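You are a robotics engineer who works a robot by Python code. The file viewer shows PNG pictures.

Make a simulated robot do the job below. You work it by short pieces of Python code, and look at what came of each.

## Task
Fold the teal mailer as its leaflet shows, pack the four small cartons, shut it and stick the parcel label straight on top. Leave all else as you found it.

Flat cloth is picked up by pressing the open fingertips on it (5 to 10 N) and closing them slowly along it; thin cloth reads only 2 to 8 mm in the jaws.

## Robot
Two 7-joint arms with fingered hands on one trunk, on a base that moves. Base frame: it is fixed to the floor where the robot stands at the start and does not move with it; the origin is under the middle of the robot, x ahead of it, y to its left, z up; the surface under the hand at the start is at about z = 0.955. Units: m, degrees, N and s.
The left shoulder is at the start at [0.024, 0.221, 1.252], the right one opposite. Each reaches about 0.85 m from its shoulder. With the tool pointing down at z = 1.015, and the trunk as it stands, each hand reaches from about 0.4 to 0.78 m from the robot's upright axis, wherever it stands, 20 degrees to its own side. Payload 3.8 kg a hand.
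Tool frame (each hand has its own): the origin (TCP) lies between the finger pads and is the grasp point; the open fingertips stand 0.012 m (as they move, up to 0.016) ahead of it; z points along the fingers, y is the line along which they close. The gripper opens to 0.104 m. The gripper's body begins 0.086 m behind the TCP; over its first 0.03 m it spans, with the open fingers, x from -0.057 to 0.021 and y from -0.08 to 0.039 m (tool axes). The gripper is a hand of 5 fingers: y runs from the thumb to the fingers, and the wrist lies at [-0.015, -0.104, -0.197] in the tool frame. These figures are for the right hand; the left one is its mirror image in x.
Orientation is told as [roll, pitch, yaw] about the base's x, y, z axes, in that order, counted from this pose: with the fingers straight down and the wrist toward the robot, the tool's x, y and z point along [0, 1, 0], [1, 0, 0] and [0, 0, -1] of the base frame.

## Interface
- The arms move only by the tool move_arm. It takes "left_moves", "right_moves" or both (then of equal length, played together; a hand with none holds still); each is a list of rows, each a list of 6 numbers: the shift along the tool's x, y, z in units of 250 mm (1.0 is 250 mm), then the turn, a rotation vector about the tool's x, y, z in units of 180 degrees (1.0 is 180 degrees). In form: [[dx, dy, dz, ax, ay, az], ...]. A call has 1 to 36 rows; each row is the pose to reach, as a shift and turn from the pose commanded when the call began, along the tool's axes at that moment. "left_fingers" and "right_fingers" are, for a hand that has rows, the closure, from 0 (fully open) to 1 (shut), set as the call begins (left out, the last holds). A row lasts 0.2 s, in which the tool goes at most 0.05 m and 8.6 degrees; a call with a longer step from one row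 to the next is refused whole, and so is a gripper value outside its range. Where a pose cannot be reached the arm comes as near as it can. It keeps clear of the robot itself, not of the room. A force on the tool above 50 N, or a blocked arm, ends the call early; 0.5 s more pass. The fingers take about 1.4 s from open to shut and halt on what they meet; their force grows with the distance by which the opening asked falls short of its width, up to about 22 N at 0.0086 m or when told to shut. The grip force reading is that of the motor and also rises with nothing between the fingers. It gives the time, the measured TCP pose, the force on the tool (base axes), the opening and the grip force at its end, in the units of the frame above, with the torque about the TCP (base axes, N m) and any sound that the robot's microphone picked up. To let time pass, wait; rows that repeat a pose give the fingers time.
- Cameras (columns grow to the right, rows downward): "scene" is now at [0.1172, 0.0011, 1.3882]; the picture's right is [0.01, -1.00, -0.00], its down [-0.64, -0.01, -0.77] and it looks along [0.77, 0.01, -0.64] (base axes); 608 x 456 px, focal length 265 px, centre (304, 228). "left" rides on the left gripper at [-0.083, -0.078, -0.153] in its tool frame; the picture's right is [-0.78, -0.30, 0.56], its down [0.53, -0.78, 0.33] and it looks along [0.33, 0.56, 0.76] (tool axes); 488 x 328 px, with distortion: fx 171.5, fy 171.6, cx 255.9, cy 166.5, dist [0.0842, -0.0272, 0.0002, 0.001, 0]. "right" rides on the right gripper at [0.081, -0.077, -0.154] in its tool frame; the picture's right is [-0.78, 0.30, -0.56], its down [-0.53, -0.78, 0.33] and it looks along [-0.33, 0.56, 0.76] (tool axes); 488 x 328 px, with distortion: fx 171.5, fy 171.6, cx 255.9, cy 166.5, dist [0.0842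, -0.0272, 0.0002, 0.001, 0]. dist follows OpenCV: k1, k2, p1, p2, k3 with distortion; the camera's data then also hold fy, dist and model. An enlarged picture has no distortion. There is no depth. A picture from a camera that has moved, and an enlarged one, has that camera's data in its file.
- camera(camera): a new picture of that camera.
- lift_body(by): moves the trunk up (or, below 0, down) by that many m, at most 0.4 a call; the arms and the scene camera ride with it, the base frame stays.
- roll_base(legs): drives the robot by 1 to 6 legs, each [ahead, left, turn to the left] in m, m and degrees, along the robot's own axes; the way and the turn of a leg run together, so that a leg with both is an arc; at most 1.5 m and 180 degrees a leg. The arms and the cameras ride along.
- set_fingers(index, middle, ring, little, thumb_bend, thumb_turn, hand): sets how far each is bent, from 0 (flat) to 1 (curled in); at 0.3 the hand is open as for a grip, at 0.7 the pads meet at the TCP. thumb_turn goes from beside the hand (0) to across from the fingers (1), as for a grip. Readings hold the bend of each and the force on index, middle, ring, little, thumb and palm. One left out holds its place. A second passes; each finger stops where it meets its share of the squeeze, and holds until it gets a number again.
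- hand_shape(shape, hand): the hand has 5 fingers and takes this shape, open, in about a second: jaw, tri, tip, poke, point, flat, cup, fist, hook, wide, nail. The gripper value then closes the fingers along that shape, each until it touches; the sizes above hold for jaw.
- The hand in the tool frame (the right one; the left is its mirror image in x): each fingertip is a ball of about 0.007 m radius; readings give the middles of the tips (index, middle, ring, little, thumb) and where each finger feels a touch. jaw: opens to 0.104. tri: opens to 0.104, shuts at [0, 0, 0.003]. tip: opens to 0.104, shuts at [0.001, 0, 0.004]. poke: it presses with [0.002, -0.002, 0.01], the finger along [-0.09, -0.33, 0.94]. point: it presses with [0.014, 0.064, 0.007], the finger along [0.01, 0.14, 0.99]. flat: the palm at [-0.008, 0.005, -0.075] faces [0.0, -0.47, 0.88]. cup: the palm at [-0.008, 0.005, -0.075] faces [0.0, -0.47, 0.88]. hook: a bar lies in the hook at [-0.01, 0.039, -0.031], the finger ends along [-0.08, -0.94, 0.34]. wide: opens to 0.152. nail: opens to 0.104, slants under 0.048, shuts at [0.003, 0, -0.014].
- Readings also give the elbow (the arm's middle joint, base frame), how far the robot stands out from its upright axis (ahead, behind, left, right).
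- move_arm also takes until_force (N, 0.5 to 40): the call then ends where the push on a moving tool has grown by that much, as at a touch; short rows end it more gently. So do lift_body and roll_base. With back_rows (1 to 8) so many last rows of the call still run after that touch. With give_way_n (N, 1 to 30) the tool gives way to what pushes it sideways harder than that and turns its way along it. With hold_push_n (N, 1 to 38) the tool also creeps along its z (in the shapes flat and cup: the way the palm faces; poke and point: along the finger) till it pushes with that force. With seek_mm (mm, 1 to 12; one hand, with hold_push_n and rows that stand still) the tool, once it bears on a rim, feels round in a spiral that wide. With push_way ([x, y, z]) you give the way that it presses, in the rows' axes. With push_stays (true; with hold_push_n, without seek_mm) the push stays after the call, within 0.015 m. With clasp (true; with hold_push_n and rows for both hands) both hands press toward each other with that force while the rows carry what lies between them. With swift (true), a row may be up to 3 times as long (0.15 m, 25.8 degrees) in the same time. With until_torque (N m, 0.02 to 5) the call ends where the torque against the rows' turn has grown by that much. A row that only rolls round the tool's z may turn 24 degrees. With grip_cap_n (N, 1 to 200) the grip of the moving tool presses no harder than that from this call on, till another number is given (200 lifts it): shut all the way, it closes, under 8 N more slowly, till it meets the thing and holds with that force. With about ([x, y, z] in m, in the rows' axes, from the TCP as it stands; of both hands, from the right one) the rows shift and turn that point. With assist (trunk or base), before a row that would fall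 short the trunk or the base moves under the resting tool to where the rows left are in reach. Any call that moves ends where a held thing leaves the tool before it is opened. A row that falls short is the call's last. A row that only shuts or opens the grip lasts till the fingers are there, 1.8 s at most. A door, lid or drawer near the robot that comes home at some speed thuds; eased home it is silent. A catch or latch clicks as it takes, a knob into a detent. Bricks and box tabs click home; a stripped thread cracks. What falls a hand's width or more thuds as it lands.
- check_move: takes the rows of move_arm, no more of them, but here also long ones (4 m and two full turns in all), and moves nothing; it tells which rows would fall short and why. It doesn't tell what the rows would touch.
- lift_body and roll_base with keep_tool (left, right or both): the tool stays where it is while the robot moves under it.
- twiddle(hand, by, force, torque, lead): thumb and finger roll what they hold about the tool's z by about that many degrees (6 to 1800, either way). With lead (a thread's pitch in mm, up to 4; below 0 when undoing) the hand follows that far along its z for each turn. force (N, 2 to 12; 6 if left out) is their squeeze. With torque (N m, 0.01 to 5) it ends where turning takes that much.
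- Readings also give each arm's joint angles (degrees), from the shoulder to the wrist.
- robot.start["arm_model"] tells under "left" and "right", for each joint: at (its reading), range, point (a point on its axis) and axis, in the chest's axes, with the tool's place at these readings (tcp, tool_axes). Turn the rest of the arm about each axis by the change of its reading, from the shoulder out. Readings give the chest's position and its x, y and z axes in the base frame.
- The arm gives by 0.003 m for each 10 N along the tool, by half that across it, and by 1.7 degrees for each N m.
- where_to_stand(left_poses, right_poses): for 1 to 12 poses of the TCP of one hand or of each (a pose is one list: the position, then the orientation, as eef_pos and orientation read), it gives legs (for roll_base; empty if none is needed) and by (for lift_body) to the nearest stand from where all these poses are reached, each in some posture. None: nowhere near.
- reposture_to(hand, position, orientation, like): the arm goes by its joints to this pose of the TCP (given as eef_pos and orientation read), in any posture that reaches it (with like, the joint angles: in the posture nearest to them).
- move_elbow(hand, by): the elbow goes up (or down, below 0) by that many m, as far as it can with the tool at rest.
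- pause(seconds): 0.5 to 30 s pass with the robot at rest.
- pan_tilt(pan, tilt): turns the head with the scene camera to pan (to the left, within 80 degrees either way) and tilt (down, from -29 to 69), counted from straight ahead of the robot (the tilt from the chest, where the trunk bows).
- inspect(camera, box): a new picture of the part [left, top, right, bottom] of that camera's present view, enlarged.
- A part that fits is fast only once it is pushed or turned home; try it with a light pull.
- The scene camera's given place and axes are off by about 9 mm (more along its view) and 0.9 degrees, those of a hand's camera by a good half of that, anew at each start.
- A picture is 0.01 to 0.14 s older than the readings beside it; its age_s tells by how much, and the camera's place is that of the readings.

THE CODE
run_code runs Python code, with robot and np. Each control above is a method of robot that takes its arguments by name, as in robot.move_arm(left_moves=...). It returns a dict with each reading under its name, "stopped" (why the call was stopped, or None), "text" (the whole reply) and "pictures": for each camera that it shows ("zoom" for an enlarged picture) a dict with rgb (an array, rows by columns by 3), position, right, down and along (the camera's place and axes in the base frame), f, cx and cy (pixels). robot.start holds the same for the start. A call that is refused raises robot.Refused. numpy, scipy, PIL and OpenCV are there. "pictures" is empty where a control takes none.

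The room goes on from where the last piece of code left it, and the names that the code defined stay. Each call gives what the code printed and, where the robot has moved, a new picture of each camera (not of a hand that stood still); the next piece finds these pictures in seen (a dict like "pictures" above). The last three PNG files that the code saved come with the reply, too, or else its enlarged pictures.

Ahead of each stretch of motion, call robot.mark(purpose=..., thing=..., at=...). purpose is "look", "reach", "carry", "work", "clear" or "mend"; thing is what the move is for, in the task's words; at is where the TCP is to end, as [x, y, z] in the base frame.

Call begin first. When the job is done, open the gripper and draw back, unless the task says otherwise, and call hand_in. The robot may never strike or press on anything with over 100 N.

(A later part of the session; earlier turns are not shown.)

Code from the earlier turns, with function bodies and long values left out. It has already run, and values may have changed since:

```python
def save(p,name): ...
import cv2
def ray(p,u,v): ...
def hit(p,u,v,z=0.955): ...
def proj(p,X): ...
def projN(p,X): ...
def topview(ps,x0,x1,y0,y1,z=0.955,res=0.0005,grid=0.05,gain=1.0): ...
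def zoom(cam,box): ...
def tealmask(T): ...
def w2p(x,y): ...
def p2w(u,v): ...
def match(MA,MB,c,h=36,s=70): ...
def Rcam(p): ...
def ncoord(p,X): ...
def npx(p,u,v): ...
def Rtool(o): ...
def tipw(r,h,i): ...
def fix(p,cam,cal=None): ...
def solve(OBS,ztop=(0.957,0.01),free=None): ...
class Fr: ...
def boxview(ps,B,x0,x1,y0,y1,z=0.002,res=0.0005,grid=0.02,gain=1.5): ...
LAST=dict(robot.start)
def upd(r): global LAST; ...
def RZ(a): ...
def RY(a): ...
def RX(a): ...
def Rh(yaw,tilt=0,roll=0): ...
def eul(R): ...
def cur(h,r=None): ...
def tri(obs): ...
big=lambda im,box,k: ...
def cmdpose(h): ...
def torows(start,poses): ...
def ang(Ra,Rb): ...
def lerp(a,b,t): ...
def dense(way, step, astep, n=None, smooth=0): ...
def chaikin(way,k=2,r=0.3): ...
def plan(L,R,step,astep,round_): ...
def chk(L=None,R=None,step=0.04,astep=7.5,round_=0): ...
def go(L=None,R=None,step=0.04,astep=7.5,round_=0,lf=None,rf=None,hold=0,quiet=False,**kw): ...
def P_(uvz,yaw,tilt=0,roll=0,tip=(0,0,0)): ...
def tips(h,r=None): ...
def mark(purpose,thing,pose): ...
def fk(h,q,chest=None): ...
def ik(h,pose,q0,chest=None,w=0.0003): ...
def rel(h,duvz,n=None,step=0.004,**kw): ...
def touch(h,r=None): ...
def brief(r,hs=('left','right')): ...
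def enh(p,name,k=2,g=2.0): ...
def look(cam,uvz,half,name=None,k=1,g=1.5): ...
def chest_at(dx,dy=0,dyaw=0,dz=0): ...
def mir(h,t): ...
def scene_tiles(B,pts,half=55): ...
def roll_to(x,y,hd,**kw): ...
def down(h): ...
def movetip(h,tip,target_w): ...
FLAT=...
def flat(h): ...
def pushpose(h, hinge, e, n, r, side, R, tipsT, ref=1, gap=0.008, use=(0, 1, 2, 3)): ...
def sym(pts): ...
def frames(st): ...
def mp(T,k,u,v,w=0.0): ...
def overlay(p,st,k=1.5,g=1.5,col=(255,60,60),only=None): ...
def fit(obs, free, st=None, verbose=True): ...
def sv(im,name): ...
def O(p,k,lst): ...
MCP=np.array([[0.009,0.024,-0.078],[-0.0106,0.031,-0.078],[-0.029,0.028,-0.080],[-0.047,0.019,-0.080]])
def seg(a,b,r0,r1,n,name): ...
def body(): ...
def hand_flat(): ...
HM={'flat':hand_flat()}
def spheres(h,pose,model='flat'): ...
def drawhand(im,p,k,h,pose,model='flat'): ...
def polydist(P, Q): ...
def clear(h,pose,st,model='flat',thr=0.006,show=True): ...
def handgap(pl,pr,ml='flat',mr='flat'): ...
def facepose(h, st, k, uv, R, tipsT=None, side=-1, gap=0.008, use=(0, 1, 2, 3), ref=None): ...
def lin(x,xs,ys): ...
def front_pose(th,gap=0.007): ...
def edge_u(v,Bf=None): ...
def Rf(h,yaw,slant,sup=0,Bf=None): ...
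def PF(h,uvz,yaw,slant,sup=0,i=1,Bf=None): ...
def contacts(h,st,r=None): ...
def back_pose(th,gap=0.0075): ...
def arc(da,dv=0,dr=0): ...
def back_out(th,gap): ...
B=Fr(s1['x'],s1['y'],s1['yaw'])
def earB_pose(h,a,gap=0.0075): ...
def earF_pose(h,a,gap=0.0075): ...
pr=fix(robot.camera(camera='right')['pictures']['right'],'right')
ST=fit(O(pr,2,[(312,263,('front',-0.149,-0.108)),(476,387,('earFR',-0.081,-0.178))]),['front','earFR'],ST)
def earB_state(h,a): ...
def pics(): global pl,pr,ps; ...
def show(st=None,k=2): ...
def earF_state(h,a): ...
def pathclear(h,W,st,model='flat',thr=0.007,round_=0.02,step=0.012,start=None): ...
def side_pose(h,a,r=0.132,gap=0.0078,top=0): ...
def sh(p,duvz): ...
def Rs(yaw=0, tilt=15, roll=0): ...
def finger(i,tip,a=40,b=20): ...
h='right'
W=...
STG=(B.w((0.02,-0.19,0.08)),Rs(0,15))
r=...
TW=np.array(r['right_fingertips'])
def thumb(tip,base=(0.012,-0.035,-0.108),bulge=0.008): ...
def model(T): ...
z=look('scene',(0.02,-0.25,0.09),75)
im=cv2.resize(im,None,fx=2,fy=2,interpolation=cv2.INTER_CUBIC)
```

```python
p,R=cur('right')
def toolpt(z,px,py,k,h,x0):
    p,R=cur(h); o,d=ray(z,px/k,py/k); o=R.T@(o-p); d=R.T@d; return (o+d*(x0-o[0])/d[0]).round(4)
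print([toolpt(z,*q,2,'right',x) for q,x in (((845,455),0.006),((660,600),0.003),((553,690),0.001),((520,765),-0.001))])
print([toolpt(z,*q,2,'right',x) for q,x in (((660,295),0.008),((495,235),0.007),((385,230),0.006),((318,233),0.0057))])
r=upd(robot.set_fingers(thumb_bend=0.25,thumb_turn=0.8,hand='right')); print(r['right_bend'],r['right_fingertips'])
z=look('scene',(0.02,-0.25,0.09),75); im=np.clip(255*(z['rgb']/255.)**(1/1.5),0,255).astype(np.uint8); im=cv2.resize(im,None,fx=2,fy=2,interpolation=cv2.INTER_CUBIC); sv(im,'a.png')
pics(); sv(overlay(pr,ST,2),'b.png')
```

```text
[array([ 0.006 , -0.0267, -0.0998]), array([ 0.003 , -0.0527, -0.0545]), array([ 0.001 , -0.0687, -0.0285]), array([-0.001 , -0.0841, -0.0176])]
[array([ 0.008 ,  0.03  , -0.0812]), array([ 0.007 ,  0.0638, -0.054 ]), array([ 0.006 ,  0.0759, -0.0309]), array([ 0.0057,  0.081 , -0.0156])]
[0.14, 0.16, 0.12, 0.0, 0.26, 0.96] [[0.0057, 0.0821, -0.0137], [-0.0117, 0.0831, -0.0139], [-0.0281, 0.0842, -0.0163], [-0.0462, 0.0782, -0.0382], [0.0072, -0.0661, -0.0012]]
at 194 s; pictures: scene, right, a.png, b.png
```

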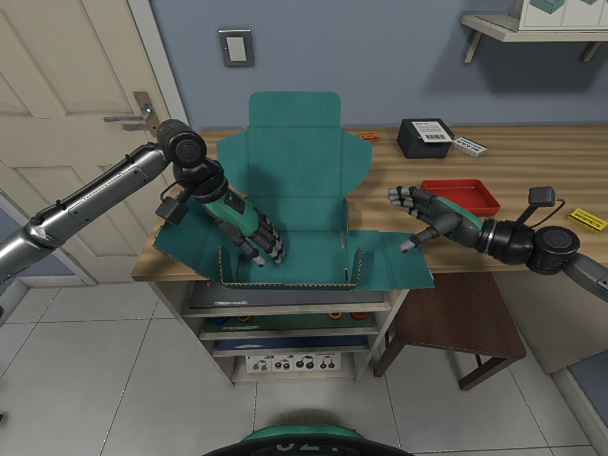

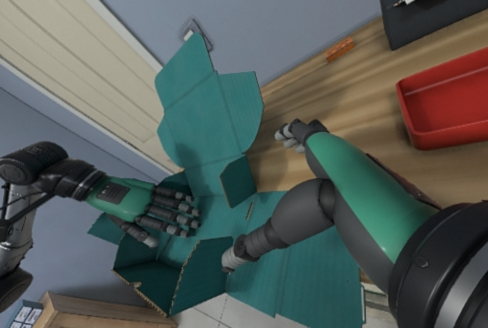

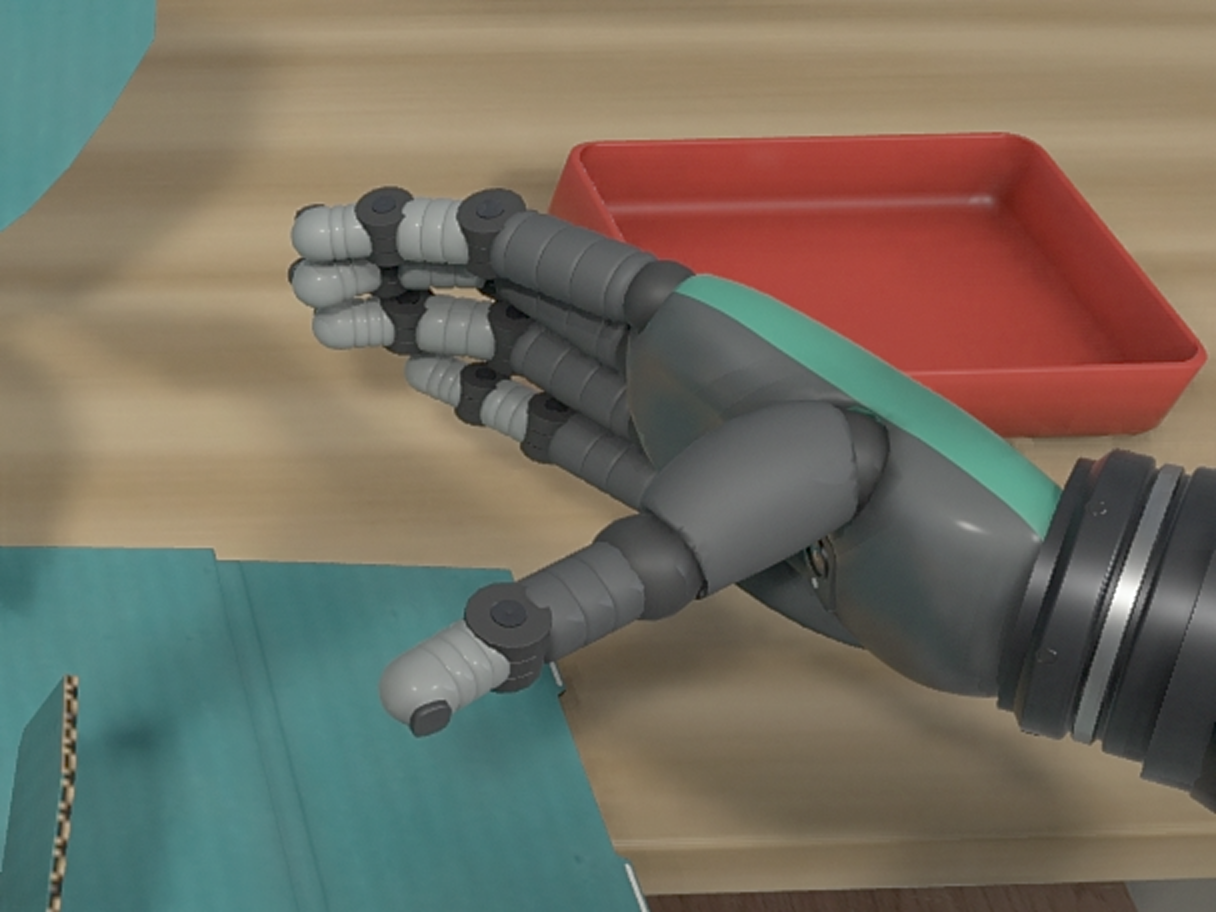

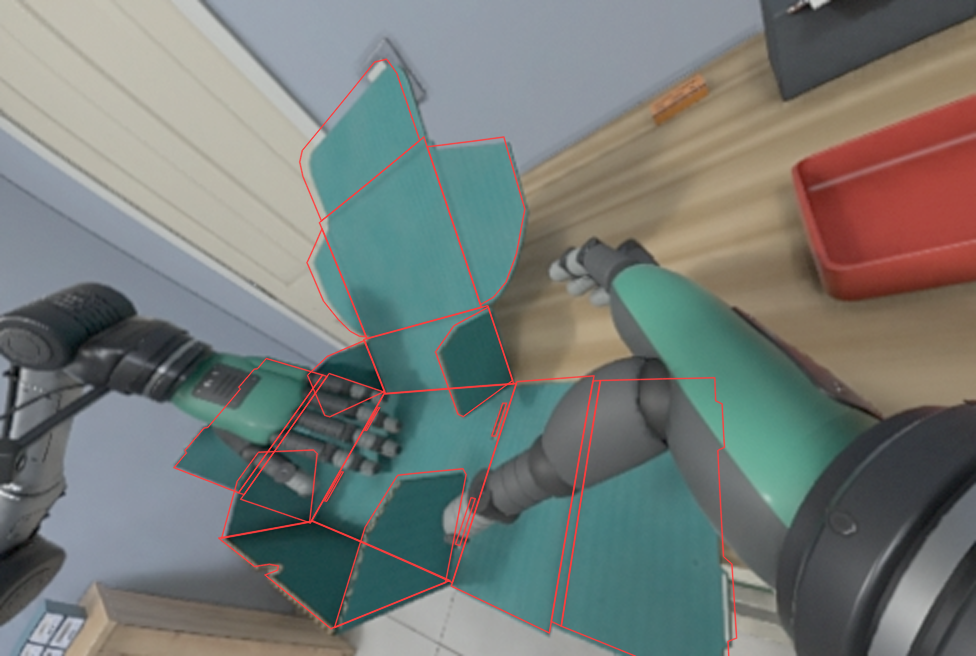

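```python
tt=tri([(z,418/2,685/2),(pr,466/2,521/2)]) if False else None
def toolray(pz,px,py,h):
    p,R=cur(h); o,d=ray(pz,px,py); return R.T@(o-p),R.T@d
def tri2(a,b):
    (o1,d1),(o2,d2)=a,b; A=np.array([d1,-d2]).T; t=np.linalg.lstsq(A,o2-o1,rcond=None)[0]; return ((o1+t[0]*d1+o2+t[1]*d2)/2).round(4),round(np.linalg.norm(o1+t[0]*d1-o2-t[1]*d2),4)
print(tri2(toolray(z,418/2,687/2,'right'),toolray(pr,464/2,523/2,'right')),tri2(toolray(z,660/2,568/2,'right'),toolray(pr,560/2,462/2,'right')))
def thumb(tip,base=(0.006,-0.027,-0.10),mcp=None,ip=None):
    b=np.array(base); t=np.array(tip,float); d=t-b
    J=[b,np.array(mcp) if mcp is not None else b+0.48*d,np.array(ip) if ip is not None else b+0.8*d,t]
    return seg(J[0],J[1],0.013,0.013,6,'thumb')+seg(J[1],J[2],0.0105,0.0095,6,'thumb')+seg(J[2],J[3],0.0092,0.0082,5,'thumb')
TB=np.array(LAST['right_fingertips']); HM['B']=model(TB)
def PB(u,v,z,yaw=6,tilt=4,roll=12): return (B.w((u,v,z)),Rs(yaw,tilt,roll))
for nm,p,st in [('pre',PB(0.053,-0.13,0.074,6,6,14),ST),('in',PB(0.053,-0.087,0.074,6,5,14),ST),('mid',PB(0.03,-0.087,0.075,6,5,13),dict(ST,back=70)),('up',PB(0.002,-0.087,0.077,6,4,10),dict(ST,back=90)),('land',PB(0.002,-0.087,0.072,6,4,8),dict(ST,back=90)),('drag',PB(0.033,-0.087,0.063,6,4,6),dict(ST,back=66,front=90))]:
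    print(nm,B.l(p[0]+TB@p[1].T).round(3).tolist(),handgap(cur('left'),p,'flat','B')); clear('right',p,st,'B',thr=0.007); clear('left',cur('left'),st,thr=0.004)
```

```text
(array([ 0.0052, -0.0666, -0.003 ]), np.float64(0.0032)) (array([ 0.0043, -0.0454, -0.0568]), np.float64(0.0002))
pre [[0.135, -0.137, 0.061], [0.132, -0.139, 0.044], [0.13, -0.143, 0.028], [0.122, -0.168, 0.015], [-0.009, -0.135, 0.097]] (0.168, 'middle', 'thumb')
    wingR/index 5  table/little 7 
    base/index 4  base/middle -3 [0.005, 0.024, 0.005] table/middle -1 []
in [[0.135, -0.093, 0.061], [0.132, -0.095, 0.044], [0.13, -0.099, 0.028], [0.122, -0.124, 0.014], [-0.009, -0.093, 0.097]] (0.13, 'middle', 'thumb')
    back/index 5  lid/index 5  earBR/index 6  wingR/index -9 [0.157, -0.121, -0.001] table/little 6 
    base/index 4  base/middle -3 [0.005, 0.024, 0.005] table/middle -1 []
mid [[0.112, -0.093, 0.063], [0.11, -0.095, 0.046], [0.107, -0.099, 0.03], [0.1, -0.123, 0.016], [-0.033, -0.093, 0.097]] (0.134, 'middle', 'thumb')
    back/index 1 [0.147, -0.113, -0.009] lid/index 4  earBR/index 1 [0.147, -0.099, -0.005] wingR/index -1 [0.147, -0.121, -0.0]
    base/index 4  base/middle -3 [0.005, 0.024, 0.005] table/middle -1 []
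up [[0.085, -0.093, 0.069], [0.083, -0.094, 0.052], [0.082, -0.098, 0.036], [0.075, -0.122, 0.021], [-0.062, -0.094, 0.096]] (0.128, 'ring', 'ring')
    back/index -2 [0.145, -0.113, -0.005] back/ring -3 [0.109, -0.111, -0.005] back/little 6  back/middle 1 [0.124, -0.094, -0.009] lid/index 2  earFR/thumb 2  earBR/index -2 [0.145, -0.103, -0.005] earBR/ring -3 [0.109, -0.103, -0.003] earBR/little 6  earBR/middle 3  wingR/index 0 [0.146, -0.12, 0.002]
    base/index 4  base/middle -3 [0.005, 0.024, 0.005] table/middle -1 []
land [[0.085, -0.092, 0.067], [0.084, -0.094, 0.05], [0.083, -0.098, 0.034], [0.077, -0.121, 0.018], [-0.062, -0.094, 0.088]] (0.127, 'ring', 'ring')
    back/index -2 [0.142, -0.113, -0.006] back/ring -2 [0.107, -0.111, -0.006] back/little 6  back/middle 2  lid/index 3  earFR/thumb -5 [-0.143, -0.167, 0.0] earBR/index -2 [0.142, -0.102, -0.005] earBR/ring -2 [0.107, -0.102, -0.003] earBR/little 6  earBR/middle 4  wingR/index 2 
    base/index 4  base/middle -3 [0.005, 0.024, 0.005] table/middle -1 []
drag [[0.116, -0.092, 0.061], [0.116, -0.094, 0.044], [0.115, -0.097, 0.027], [0.11, -0.121, 0.012], [-0.032, -0.094, 0.077]] (0.126, 'middle', 'thumb')
    back/index 0 [0.145, -0.112, -0.008] lid/index 3  earFR/thumb -1 [-0.149, -0.16, 0.005] earBR/index 0 [0.145, -0.1, -0.004] sideR/palm 6  sideR/little 4  wingR/index 0 [0.145, -0.114, -0.006] table/little 4 
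    base/index 4  base/middle -3 [0.005, 0.024, 0.005] table/middle -1 []
at 194 s; pictures: none, as the robot has not moved
```

```python
TB[4]=[0.006,-0.0663,-0.002]; HM['B']=model(TB)
for nm,p,st in [('pre',PB(0.066,-0.135,0.070,4,4,12),ST),('in',PB(0.066,-0.091,0.070,4,3,12),ST),('in2',PB(0.052,-0.088,0.070,5,3,12),dict(ST,back=57)),('mid',PB(0.03,-0.087,0.075,6,4,13),dict(ST,back=70)),('up',PB(0.005,-0.087,0.079,6,4,11),dict(ST,back=90))]:
    print(nm,B.l(p[0]+TB@p[1].T).round(3).tolist()); clear('right',p,st,'B',thr=0.007)
W=[PB(0.066,-0.14,0.071,4,5,12),PB(0.066,-0.091,0.070,4,3,12)]
pathclear('right',W,ST,'B',round_=0.01)
print(B.l([[0.43,-0.15,0.98],[0.56,-0.15,0.98],[0.38,-0.25,0.97]]).round(3))
chk(R=W+[PB(0.03,-0.087,0.075,6,4,13),PB(0.005,-0.087,0.079,6,4,11),PB(0.033,-0.087,0.063,6,4,6)]);
```

```text
pre [[0.148, -0.144, 0.059], [0.146, -0.145, 0.042], [0.144, -0.149, 0.026], [0.136, -0.173, 0.011], [0.003, -0.14, 0.09]]
    table/little 3 
in [[0.148, -0.1, 0.059], [0.146, -0.101, 0.042], [0.144, -0.104, 0.026], [0.136, -0.128, 0.011], [0.003, -0.096, 0.09]]
    wingR/index -2 [0.161, -0.136, -0.006] table/little 3 
in2 [[0.134, -0.095, 0.059], [0.132, -0.096, 0.042], [0.13, -0.1, 0.026], [0.122, -0.123, 0.011], [-0.011, -0.095, 0.09]]
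    back/index 6  earBR/index 7  wingR/index -4 [0.154, -0.124, -0.004] table/little 3 
mid [[0.112, -0.093, 0.063], [0.11, -0.095, 0.046], [0.107, -0.098, 0.03], [0.1, -0.122, 0.015], [-0.033, -0.094, 0.096]]
    back/index 1 [0.146, -0.113, -0.009] lid/index 4  earBR/index 1 [0.146, -0.099, -0.005] wingR/index -1 [0.147, -0.121, -0.001]
up [[0.088, -0.093, 0.07], [0.086, -0.094, 0.053], [0.084, -0.098, 0.037], [0.077, -0.122, 0.022], [-0.059, -0.094, 0.098]]
    back/index 0 [0.145, -0.113, -0.008] back/ring -1 [0.11, -0.112, -0.007] back/little 6  back/middle 4  lid/index 4  earFR/thumb 4  earBR/index 0 [0.145, -0.1, -0.005] earBR/ring -1 [0.11, -0.101, -0.004] earBR/little 6  earBR/middle 5  wingR/index -1 [0.147, -0.121, -0.001]
5 [ 0.066 -0.138  0.071] {'table/little': 5}
6 [ 0.066 -0.126  0.071] {'table/little': 4}
7 [ 0.066 -0.114  0.07 ] {'wingR/index': 7, 'table/little': 4}
8 [ 0.066 -0.103  0.07 ] {'wingR/index': 2, 'table/little': 3}
9 [ 0.066 -0.091  0.07 ] {'wingR/index': -2, 'table/little': 3}
[[ 0.098 -0.313  0.025]
 [ 0.227 -0.297  0.025]
 [ 0.061 -0.418  0.015]]
6 rows: every row is in reach
right fingertips at the last pose, as now bent (base frame): [[0.475, 0.065, 1.016], [0.474, 0.064, 0.999], [0.473, 0.059, 0.982], [0.465, 0.037, 0.966], [0.328, 0.082, 1.034]]
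at 194 s; pictures: scene
```

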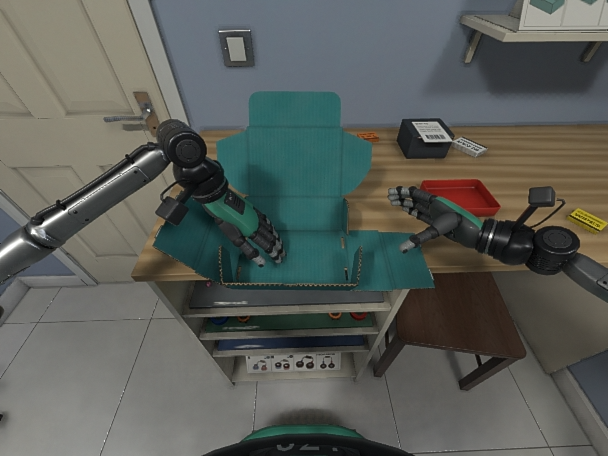

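```python
h='right'
W=[PB(0.066,-0.14,0.072,4,5,12),PB(0.064,-0.091,0.070,4,3,12)]
mark('reach','back wall of the mailer',W[-1])
r=go(R=W,step=0.022,round_=0.01); print(tips(h).round(3),r['right_fingertips'],r['right_bend'])
show()
```

```text
right t 196.1 box [ 0.0627 -0.0909  0.0697] ori [86.8, 11.9, -3.6] F [-0.1 -0.2 -0.1] ff [0.1, 0.1, 0.0, 0.0, 0.1, 0.1] op 0.135 q [19.7, 49.2, -34.2, 103.3, 119.3, -26.0, 26.0]
[[ 0.146 -0.1    0.059]
 [ 0.143 -0.101  0.042]
 [ 0.14  -0.104  0.026]
 [ 0.133 -0.127  0.011]
 [ 0.005 -0.096  0.112]] [[0.0054, 0.0831, -0.0147], [-0.0117, 0.0831, -0.0139], [-0.0281, 0.0842, -0.0163], [-0.0462, 0.0782, -0.0382], [0.0297, -0.0653, -0.0035]] [0.14, 0.16, 0.12, 0.0, 0.26, 0.82]
at 196 s; pictures: scene, right, a.png, b.png, c.png
```

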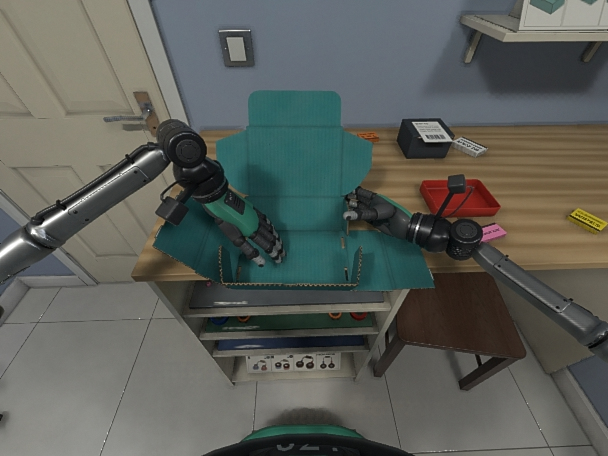

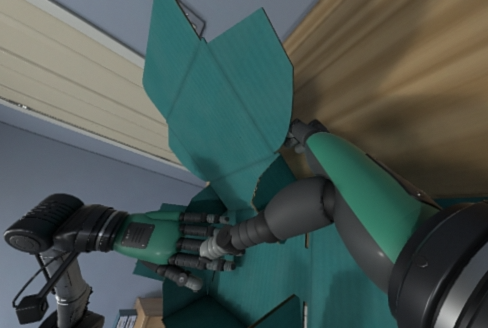

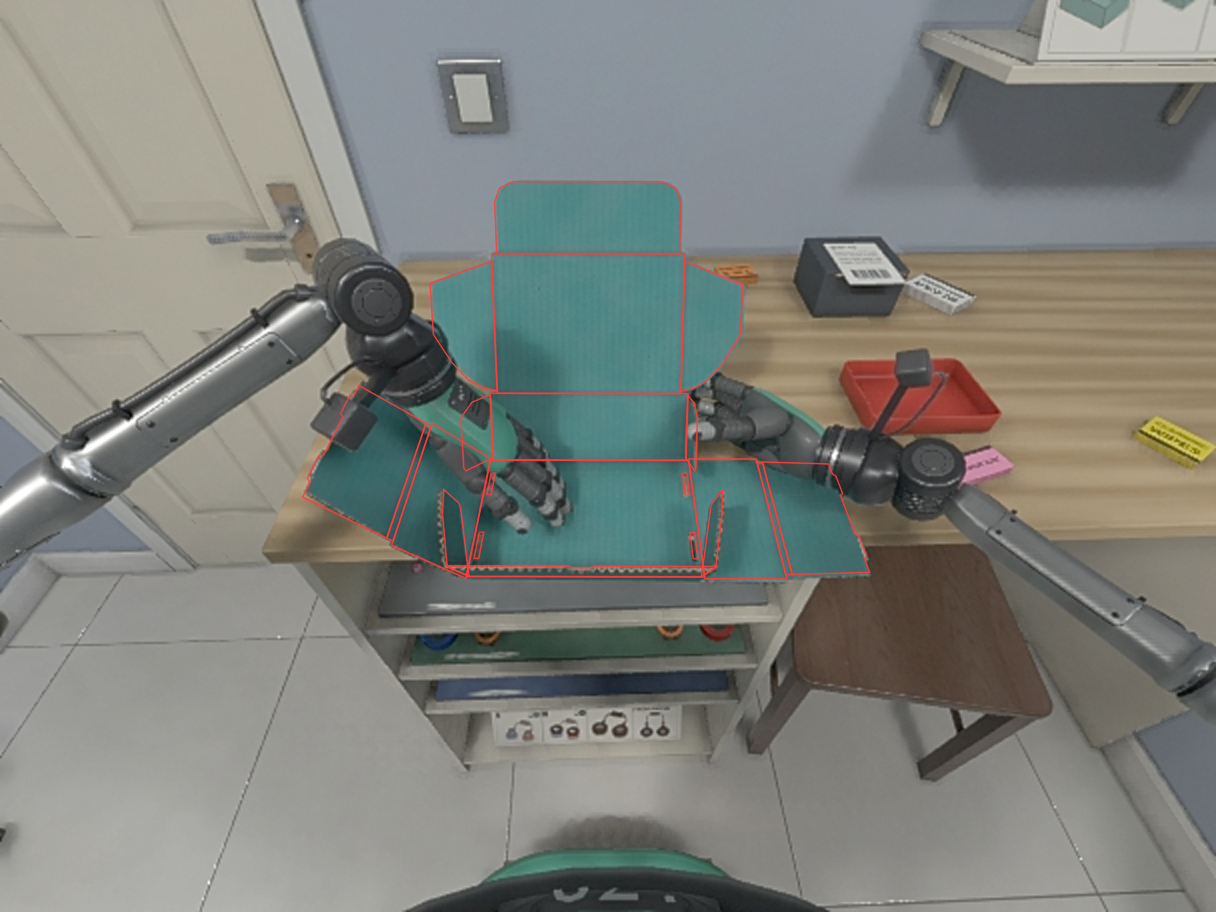

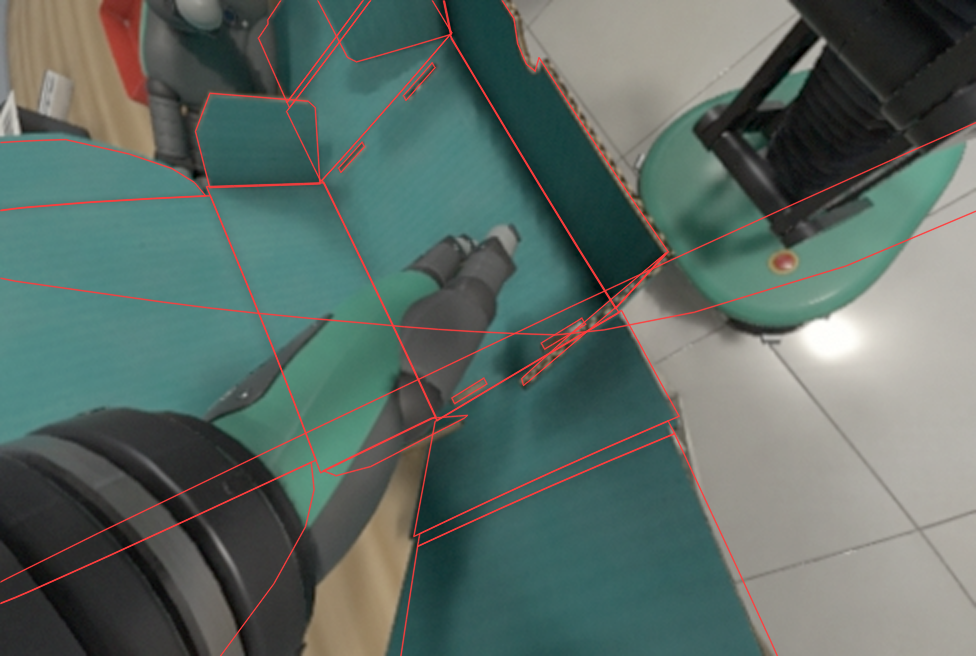

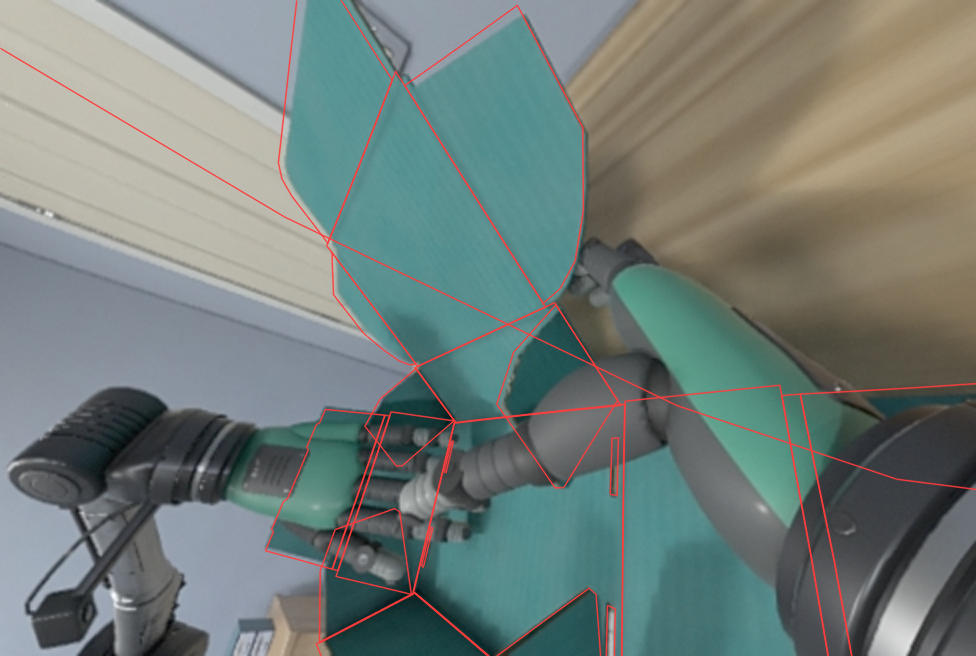

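```python
TB=np.array(LAST['right_fingertips']); TB[4]=[0.032,-0.065,-0.004]; HM['B']=model(TB)
seq=[('in2',PB(0.05,-0.087,0.066,5,6,8),dict(ST,back=58)),('mid',PB(0.03,-0.085,0.064,6,9,5),dict(ST,back=70)),('up',PB(0.005,-0.084,0.063,6,12,3),dict(ST,back=90)),('land',PB(0.005,-0.084,0.058,6,12,3),dict(ST,back=90)),('drag',PB(0.035,-0.084,0.047,6,12,2),dict(ST,back=66,front=90))]
for nm,p,st in seq:
    print(nm,B.l(p[0]+TB@p[1].T).round(3).tolist(),B.l(p[0]+p[1]@[0.006,-0.027,-0.1]).round(3)); clear('right',p,st,'B',thr=0.007)
chk(R=[s[1] for s in seq]);
```

```text
in2 [[0.134, -0.095, 0.061], [0.132, -0.096, 0.044], [0.131, -0.1, 0.028], [0.125, -0.125, 0.014], [-0.01, -0.092, 0.107]] [ 0.033 -0.187  0.086]
    back/index 6  wingR/index -6 [0.155, -0.123, -0.003] table/little 6 
mid [[0.114, -0.091, 0.064], [0.113, -0.093, 0.048], [0.113, -0.098, 0.032], [0.108, -0.123, 0.018], [-0.032, -0.09, 0.102]] [ 0.014 -0.185  0.088]
    back/index 0 [0.149, -0.111, -0.009] lid/index 4  earBR/index 0 [0.149, -0.099, -0.003] wingR/index -4 [0.149, -0.119, -0.001]
up [[0.089, -0.089, 0.067], [0.089, -0.092, 0.05], [0.09, -0.098, 0.035], [0.085, -0.124, 0.022], [-0.058, -0.087, 0.098]] [-0.011 -0.183  0.091]
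    back/index 0 [0.144, -0.109, -0.009] back/ring 4  back/middle 7  lid/index 4  earFR/thumb 3  earBR/index 0 [0.144, -0.099, -0.001] earBR/ring 4  wingR/index -2 [0.146, -0.117, -0.002]
land [[0.089, -0.089, 0.062], [0.089, -0.092, 0.045], [0.09, -0.098, 0.03], [0.085, -0.124, 0.017], [-0.058, -0.087, 0.093]] [-0.011 -0.183  0.086]
    back/index 0 [0.139, -0.109, -0.009] back/ring 4  back/middle 7  lid/index 6  earFR/thumb -2 [-0.143, -0.173, 0.002] earBR/index 0 [0.139, -0.099, -0.001] earBR/ring 4  wingR/index 3 
drag [[0.119, -0.089, 0.052], [0.119, -0.092, 0.036], [0.12, -0.098, 0.02], [0.116, -0.123, 0.007], [-0.029, -0.087, 0.081]] [ 0.018 -0.183  0.075]
    back/index 2  earFR/thumb 3  earBR/index 2  sideR/palm 3  sideR/little 2  wingR/index 5  table/little -1 []
3 rows: every row is in reach
right fingertips at the last pose, as now bent (base frame): [[0.48, 0.068, 1.008], [0.479, 0.065, 0.991], [0.479, 0.058, 0.975], [0.472, 0.034, 0.962], [0.333, 0.089, 1.036]]
at 196 s; pictures: scene
```

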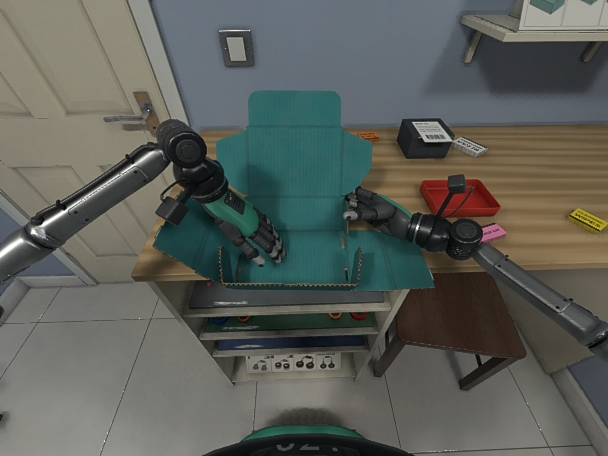

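```python
W=[PB(0.05,-0.088,0.065,5,6,7),PB(0.03,-0.087,0.063,6,9,4),PB(0.004,-0.087,0.064,6,12,2)]
mark('work','back wall of the mailer',W[-1])
r=go(R=W,step=0.009); print(tips(h).round(3),r['right_fingertips'],r['right_bend']); contacts('right',dict(ST,back=90)); brief(r,['left'])
show(dict(ST,back=88))
```

```text
right t 198.0 box [ 0.0049 -0.0894  0.0643] ori [78.4, 2.2, -1.7] F [-0.4 -1.3 -0.9] ff [1.3, 0.1, 0.0, 0.0, 0.1, 0.0] op 0.1364 q [9.8, 55.8, -30.4, 114.8, 117.7, -21.7, 15.1]
   touch [[0.0112, 0.0742, -0.0294], None, None, None, None]
[[ 0.089 -0.094  0.07 ]
 [ 0.089 -0.098  0.052]
 [ 0.09  -0.103  0.037]
 [ 0.086 -0.129  0.024]
 [-0.059 -0.092  0.098]] [[0.0057, 0.083, -0.0144], [-0.0117, 0.0831, -0.0139], [-0.0281, 0.0842, -0.0163], [-0.0462, 0.0782, -0.0382], [0.0312, -0.065, -0.0032]] [0.13, 0.16, 0.12, 0.0, 0.29, 0.78]
   right 0 1.3 N at box [ 0.082 -0.109  0.078] near wingR [ 0.15  -0.11  -0.006] 0.0069
left t 198.0 box [-0.009   0.1284  0.0311] ori [0.5, 23.3, -95.0] F [-2.3  3.5 15.3] ff [0.1, 16.4, 0.0, 0.1, 0.1, 0.1] op 0.0962 q [54.4, 42.4, -51.9, 107.8, 73.9, -95.4, -34.7]
   touch [None, [0.0104, 0.1089, -0.0169], None, None, None]
at 198 s; pictures: scene, right, a.png, b.png, c.png
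```

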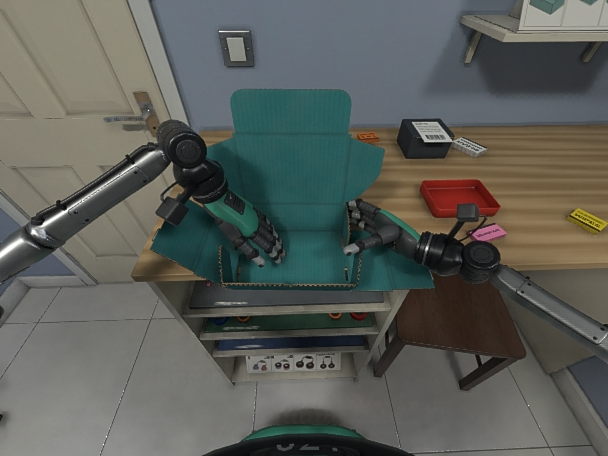

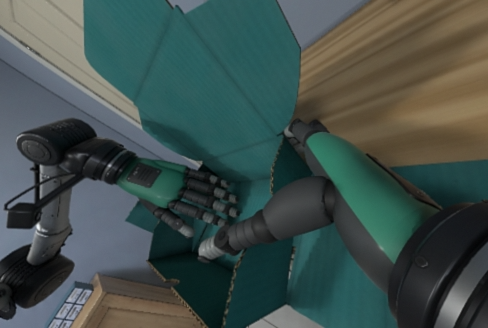

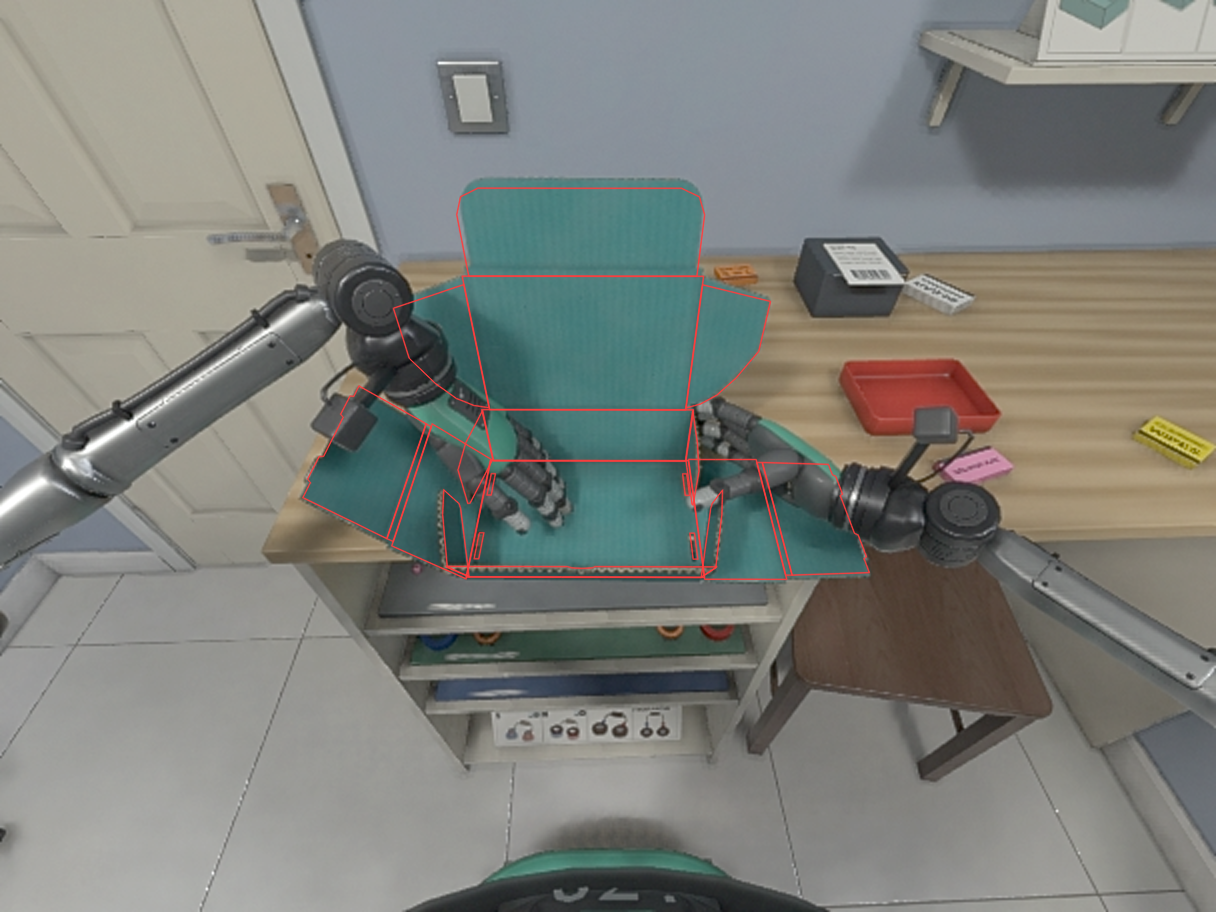

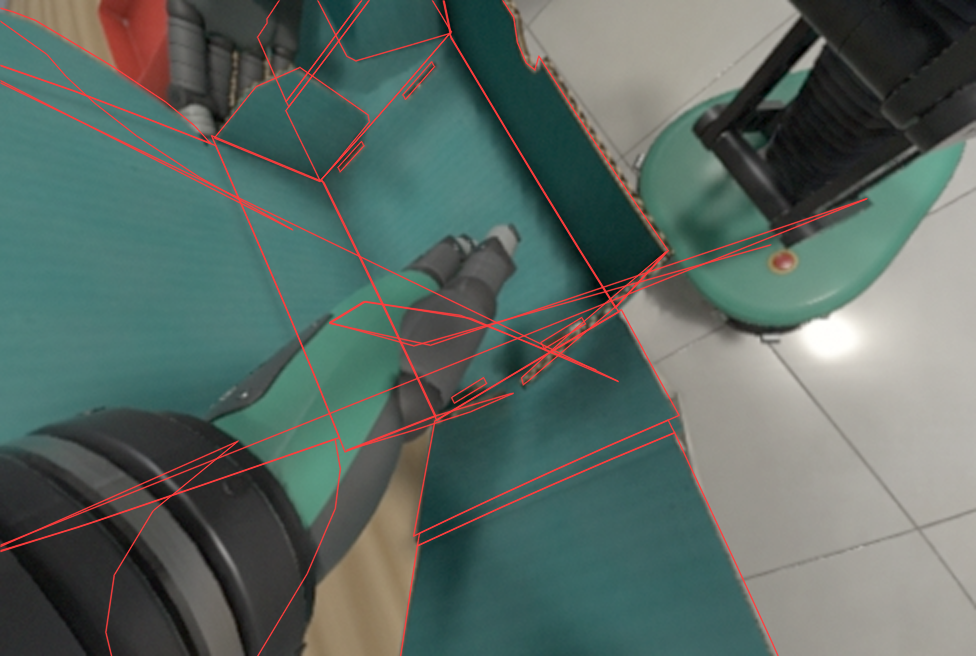

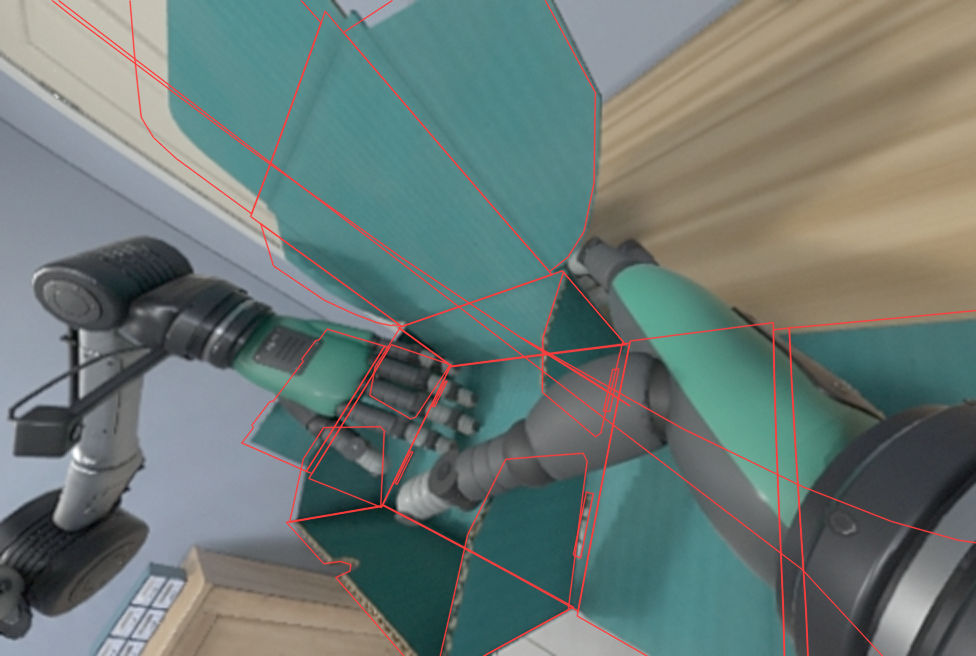

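```python
mark('work','right front ear of the mailer',PB(0.033,-0.087,0.05))
p,R=cur('right'); 
rows=[list(map(float,R.T@(B.R@np.array(d))/0.25))+[0,0,0] for d in [(-0.004,0,-0.002),(-0.004,0,-0.005),(-0.004,0,-0.008),(-0.003,0,-0.011),(-0.002,0,-0.014),(-0.001,0,-0.017)]]
r=upd(robot.move_arm(right_moves=rows,until_force=5)); brief(r,['right']); print(tips(h).round(3),r['right_fingertips'],r['right_bend']); contacts('right',dict(ST,back=90))
show(dict(ST,back=88))
```

```text
STOPPED: stopped in row 5 (right hand): the force on the tool changed by as much as was asked; the commanded pose now lies on the row's line, as far along as t
right t 199.6 box [ 0.0025 -0.0893  0.0573] ori [78.3, 2.5, -1.6] F [ 2.2 -1.1  3.3] ff [1.1, 0.0, 0.1, 0.1, 3.8, 0.0] op 0.1349 q [8.4, 55.2, -29.9, 114.5, 117.7, -22.0, 14.0]
   touch [[0.0073, 0.0731, -0.0264], None, None, None, [0.0168, -0.0538, -0.0264]]
[[ 0.087 -0.094  0.062]
 [ 0.086 -0.097  0.045]
 [ 0.087 -0.103  0.029]
 [ 0.083 -0.129  0.016]
 [-0.06  -0.091  0.092]] [[0.0059, 0.0829, -0.0146], [-0.0117, 0.0831, -0.0139], [-0.0281, 0.0842, -0.0163], [-0.0462, 0.0782, -0.0382], [0.0322, -0.0642, -0.0025]] [0.13, 0.16, 0.12, 0.0, 0.29, 0.78]
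   right 0 1.1 N at box [ 0.078 -0.107  0.067] near back [ 0.139 -0.107 -0.004] 0.0043
   right 4 3.8 N at box [-0.048 -0.117  0.081] near earFR [-0.136 -0.165  0.002] 0.0022
at 200 s; pictures: scene, right, a.png, b.png, c.png
```

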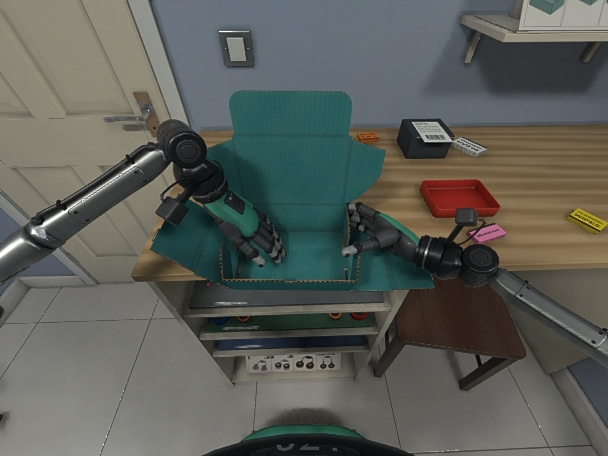

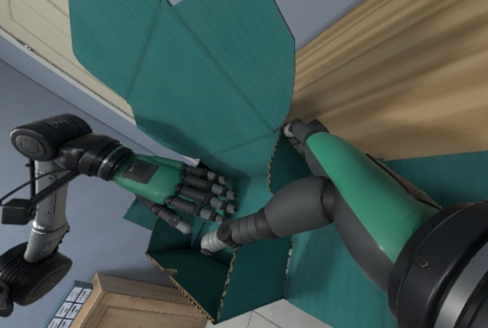

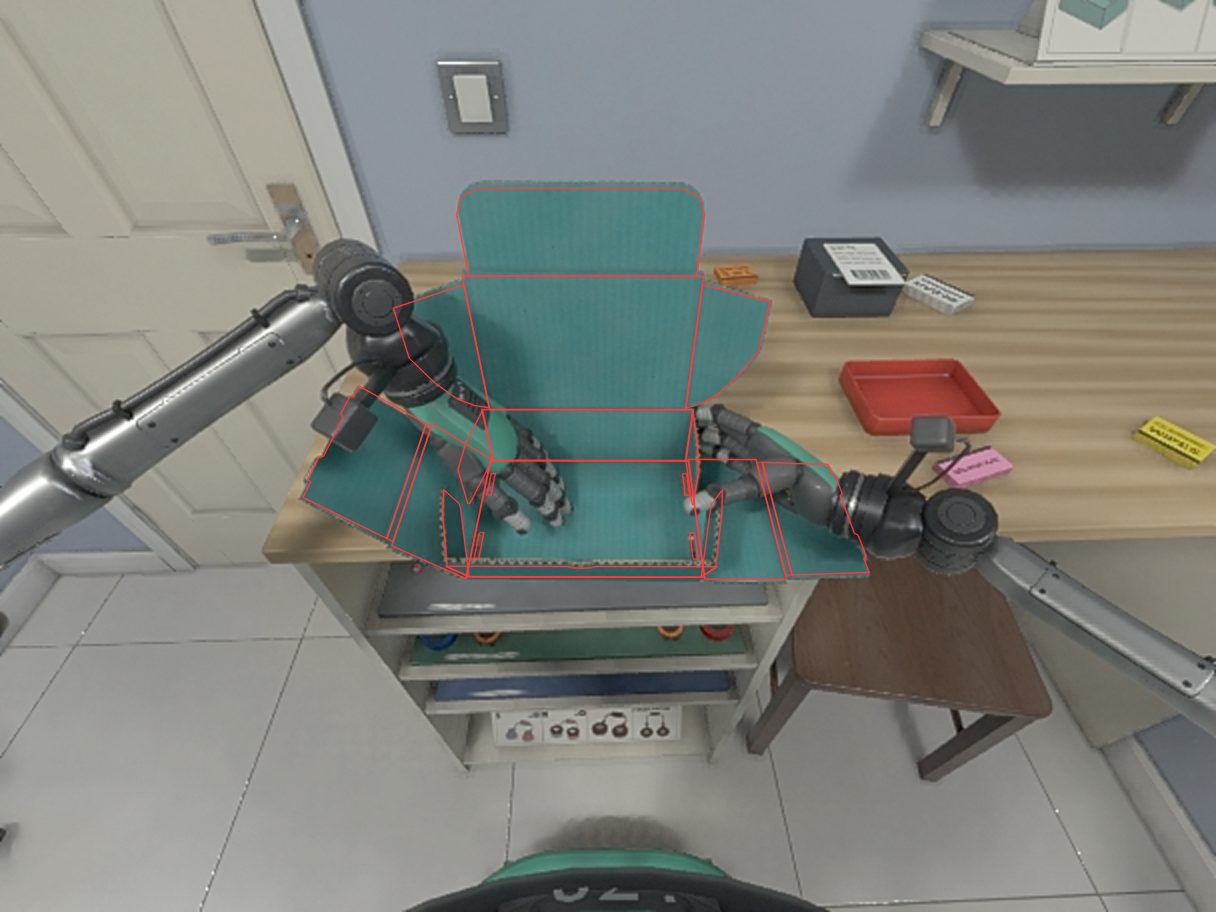

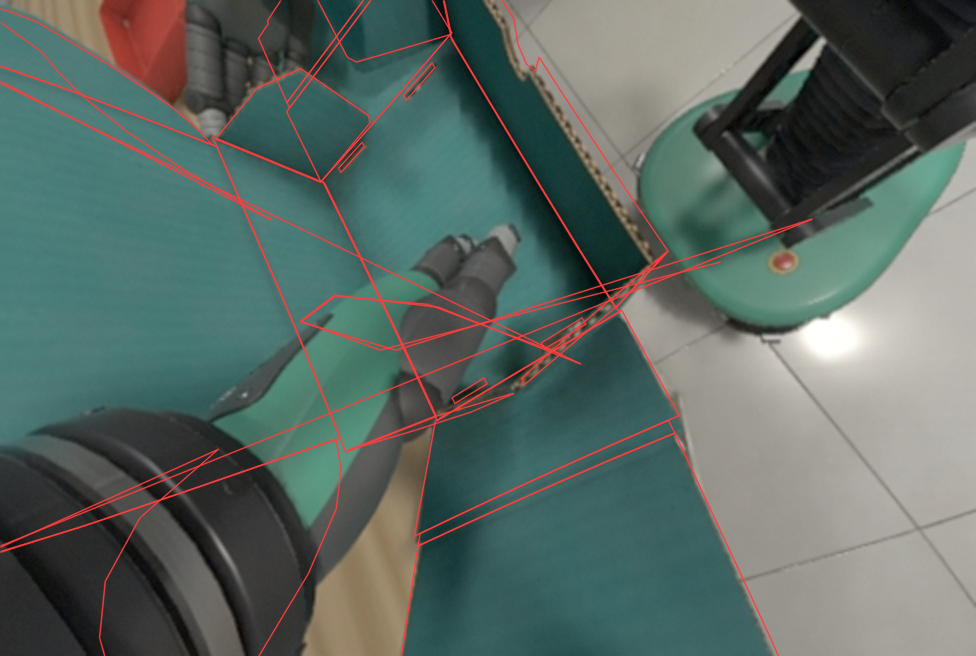

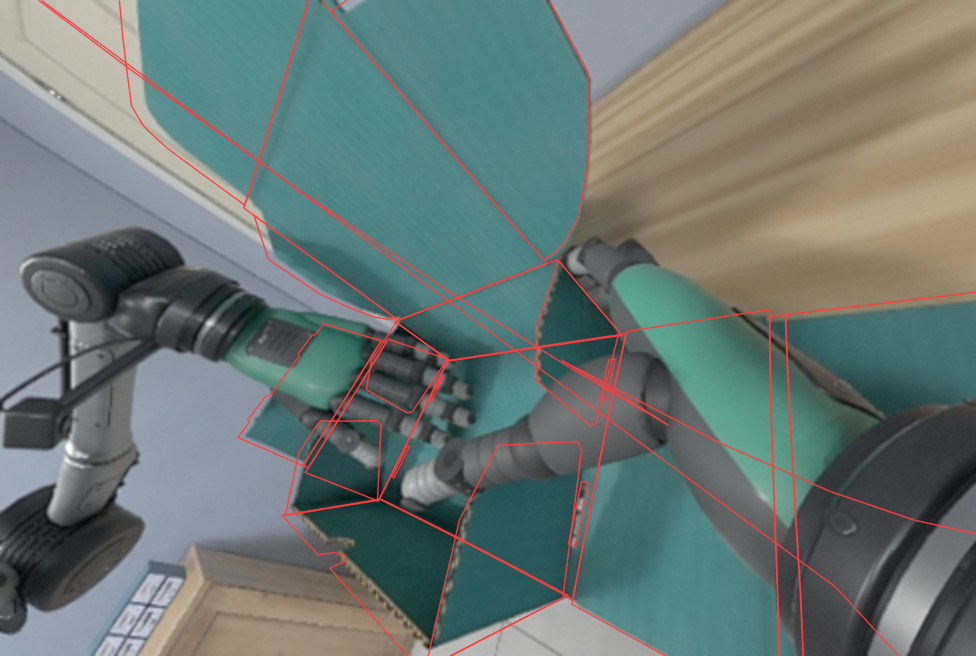

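```python
def about(pose,c,Rw,d=(0,0,0)):
    # turn pose about box point c by box-frame rotation Rw, then shift by d (box frame)
    Rr=B.R@Rw@B.R.T; cw=B.w(c); return cw+Rr@(pose[0]-cw)+B.R@np.array(d,float),Rr@pose[1]
p0=cmdpose('right'); c=(-0.048,-0.117,0.081); W=[]
for t in np.linspace(0,1,7)[1:]:
    a=np.radians(72.2-17*t); W.append(about(p0,c,RY(-4.5*t),(0.084*(np.cos(a)-np.cos(np.radians(72.2))),0,0.084*(np.sin(a)-np.sin(np.radians(72.2))))))
r=upd(robot.move_arm(right_moves=torows(p0,W+[W[-1]]),hold_push_n=7,push_way=down('right'))); brief(r); print(tips(h).round(3),r['right_fingertips'],r['right_bend']); contacts('right',dict(ST,back=70,front=88))
show(dict(ST,back=68,front=88))
```

```text
STOPPED: stopped in row 4 (right hand): the held thing left the tool; the commanded pose is now the measured one
left t 201.2 box [-0.0101  0.127   0.0305] ori [0.6, 23.1, -94.9] F [-1.5  4.1 17.4] ff [0.0, 17.5, 0.0, 0.1, 0.0, 0.0] op 0.0962 q [54.3, 42.3, -51.9, 107.8, 73.9, -95.2, -34.7]
   touch [None, [0.01, 0.1086, -0.0158], None, None, None]
right t 201.2 box [ 0.0127 -0.0902  0.0555] ori [78.0, 1.0, -1.6] F [ 2.9 -0.4  5.7] ff [0.4, 0.0, 0.0, 0.0, 6.8, 0.1] op 0.1335 q [9.6, 52.8, -29.4, 112.0, 117.6, -23.7, 11.9]
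   touch [None, None, None, None, [0.0143, -0.0539, -0.0245]]
[[ 0.097 -0.095  0.063]
 [ 0.097 -0.098  0.045]
 [ 0.098 -0.104  0.03 ]
 [ 0.094 -0.13   0.017]
 [-0.05  -0.093  0.086]] [[0.0059, 0.0829, -0.0146], [-0.0117, 0.0831, -0.0139], [-0.0281, 0.0842, -0.0163], [-0.0462, 0.0782, -0.0382], [0.0296, -0.0628, -0.003]] [0.14, 0.16, 0.12, 0.0, 0.32, 0.85]
   right 4 6.8 N at box [-0.039 -0.116  0.076] near earFR [-0.146 -0.146 -0.001] 0.0023
at 202 s; pictures: scene, right, a.png, b.png, c.png
```

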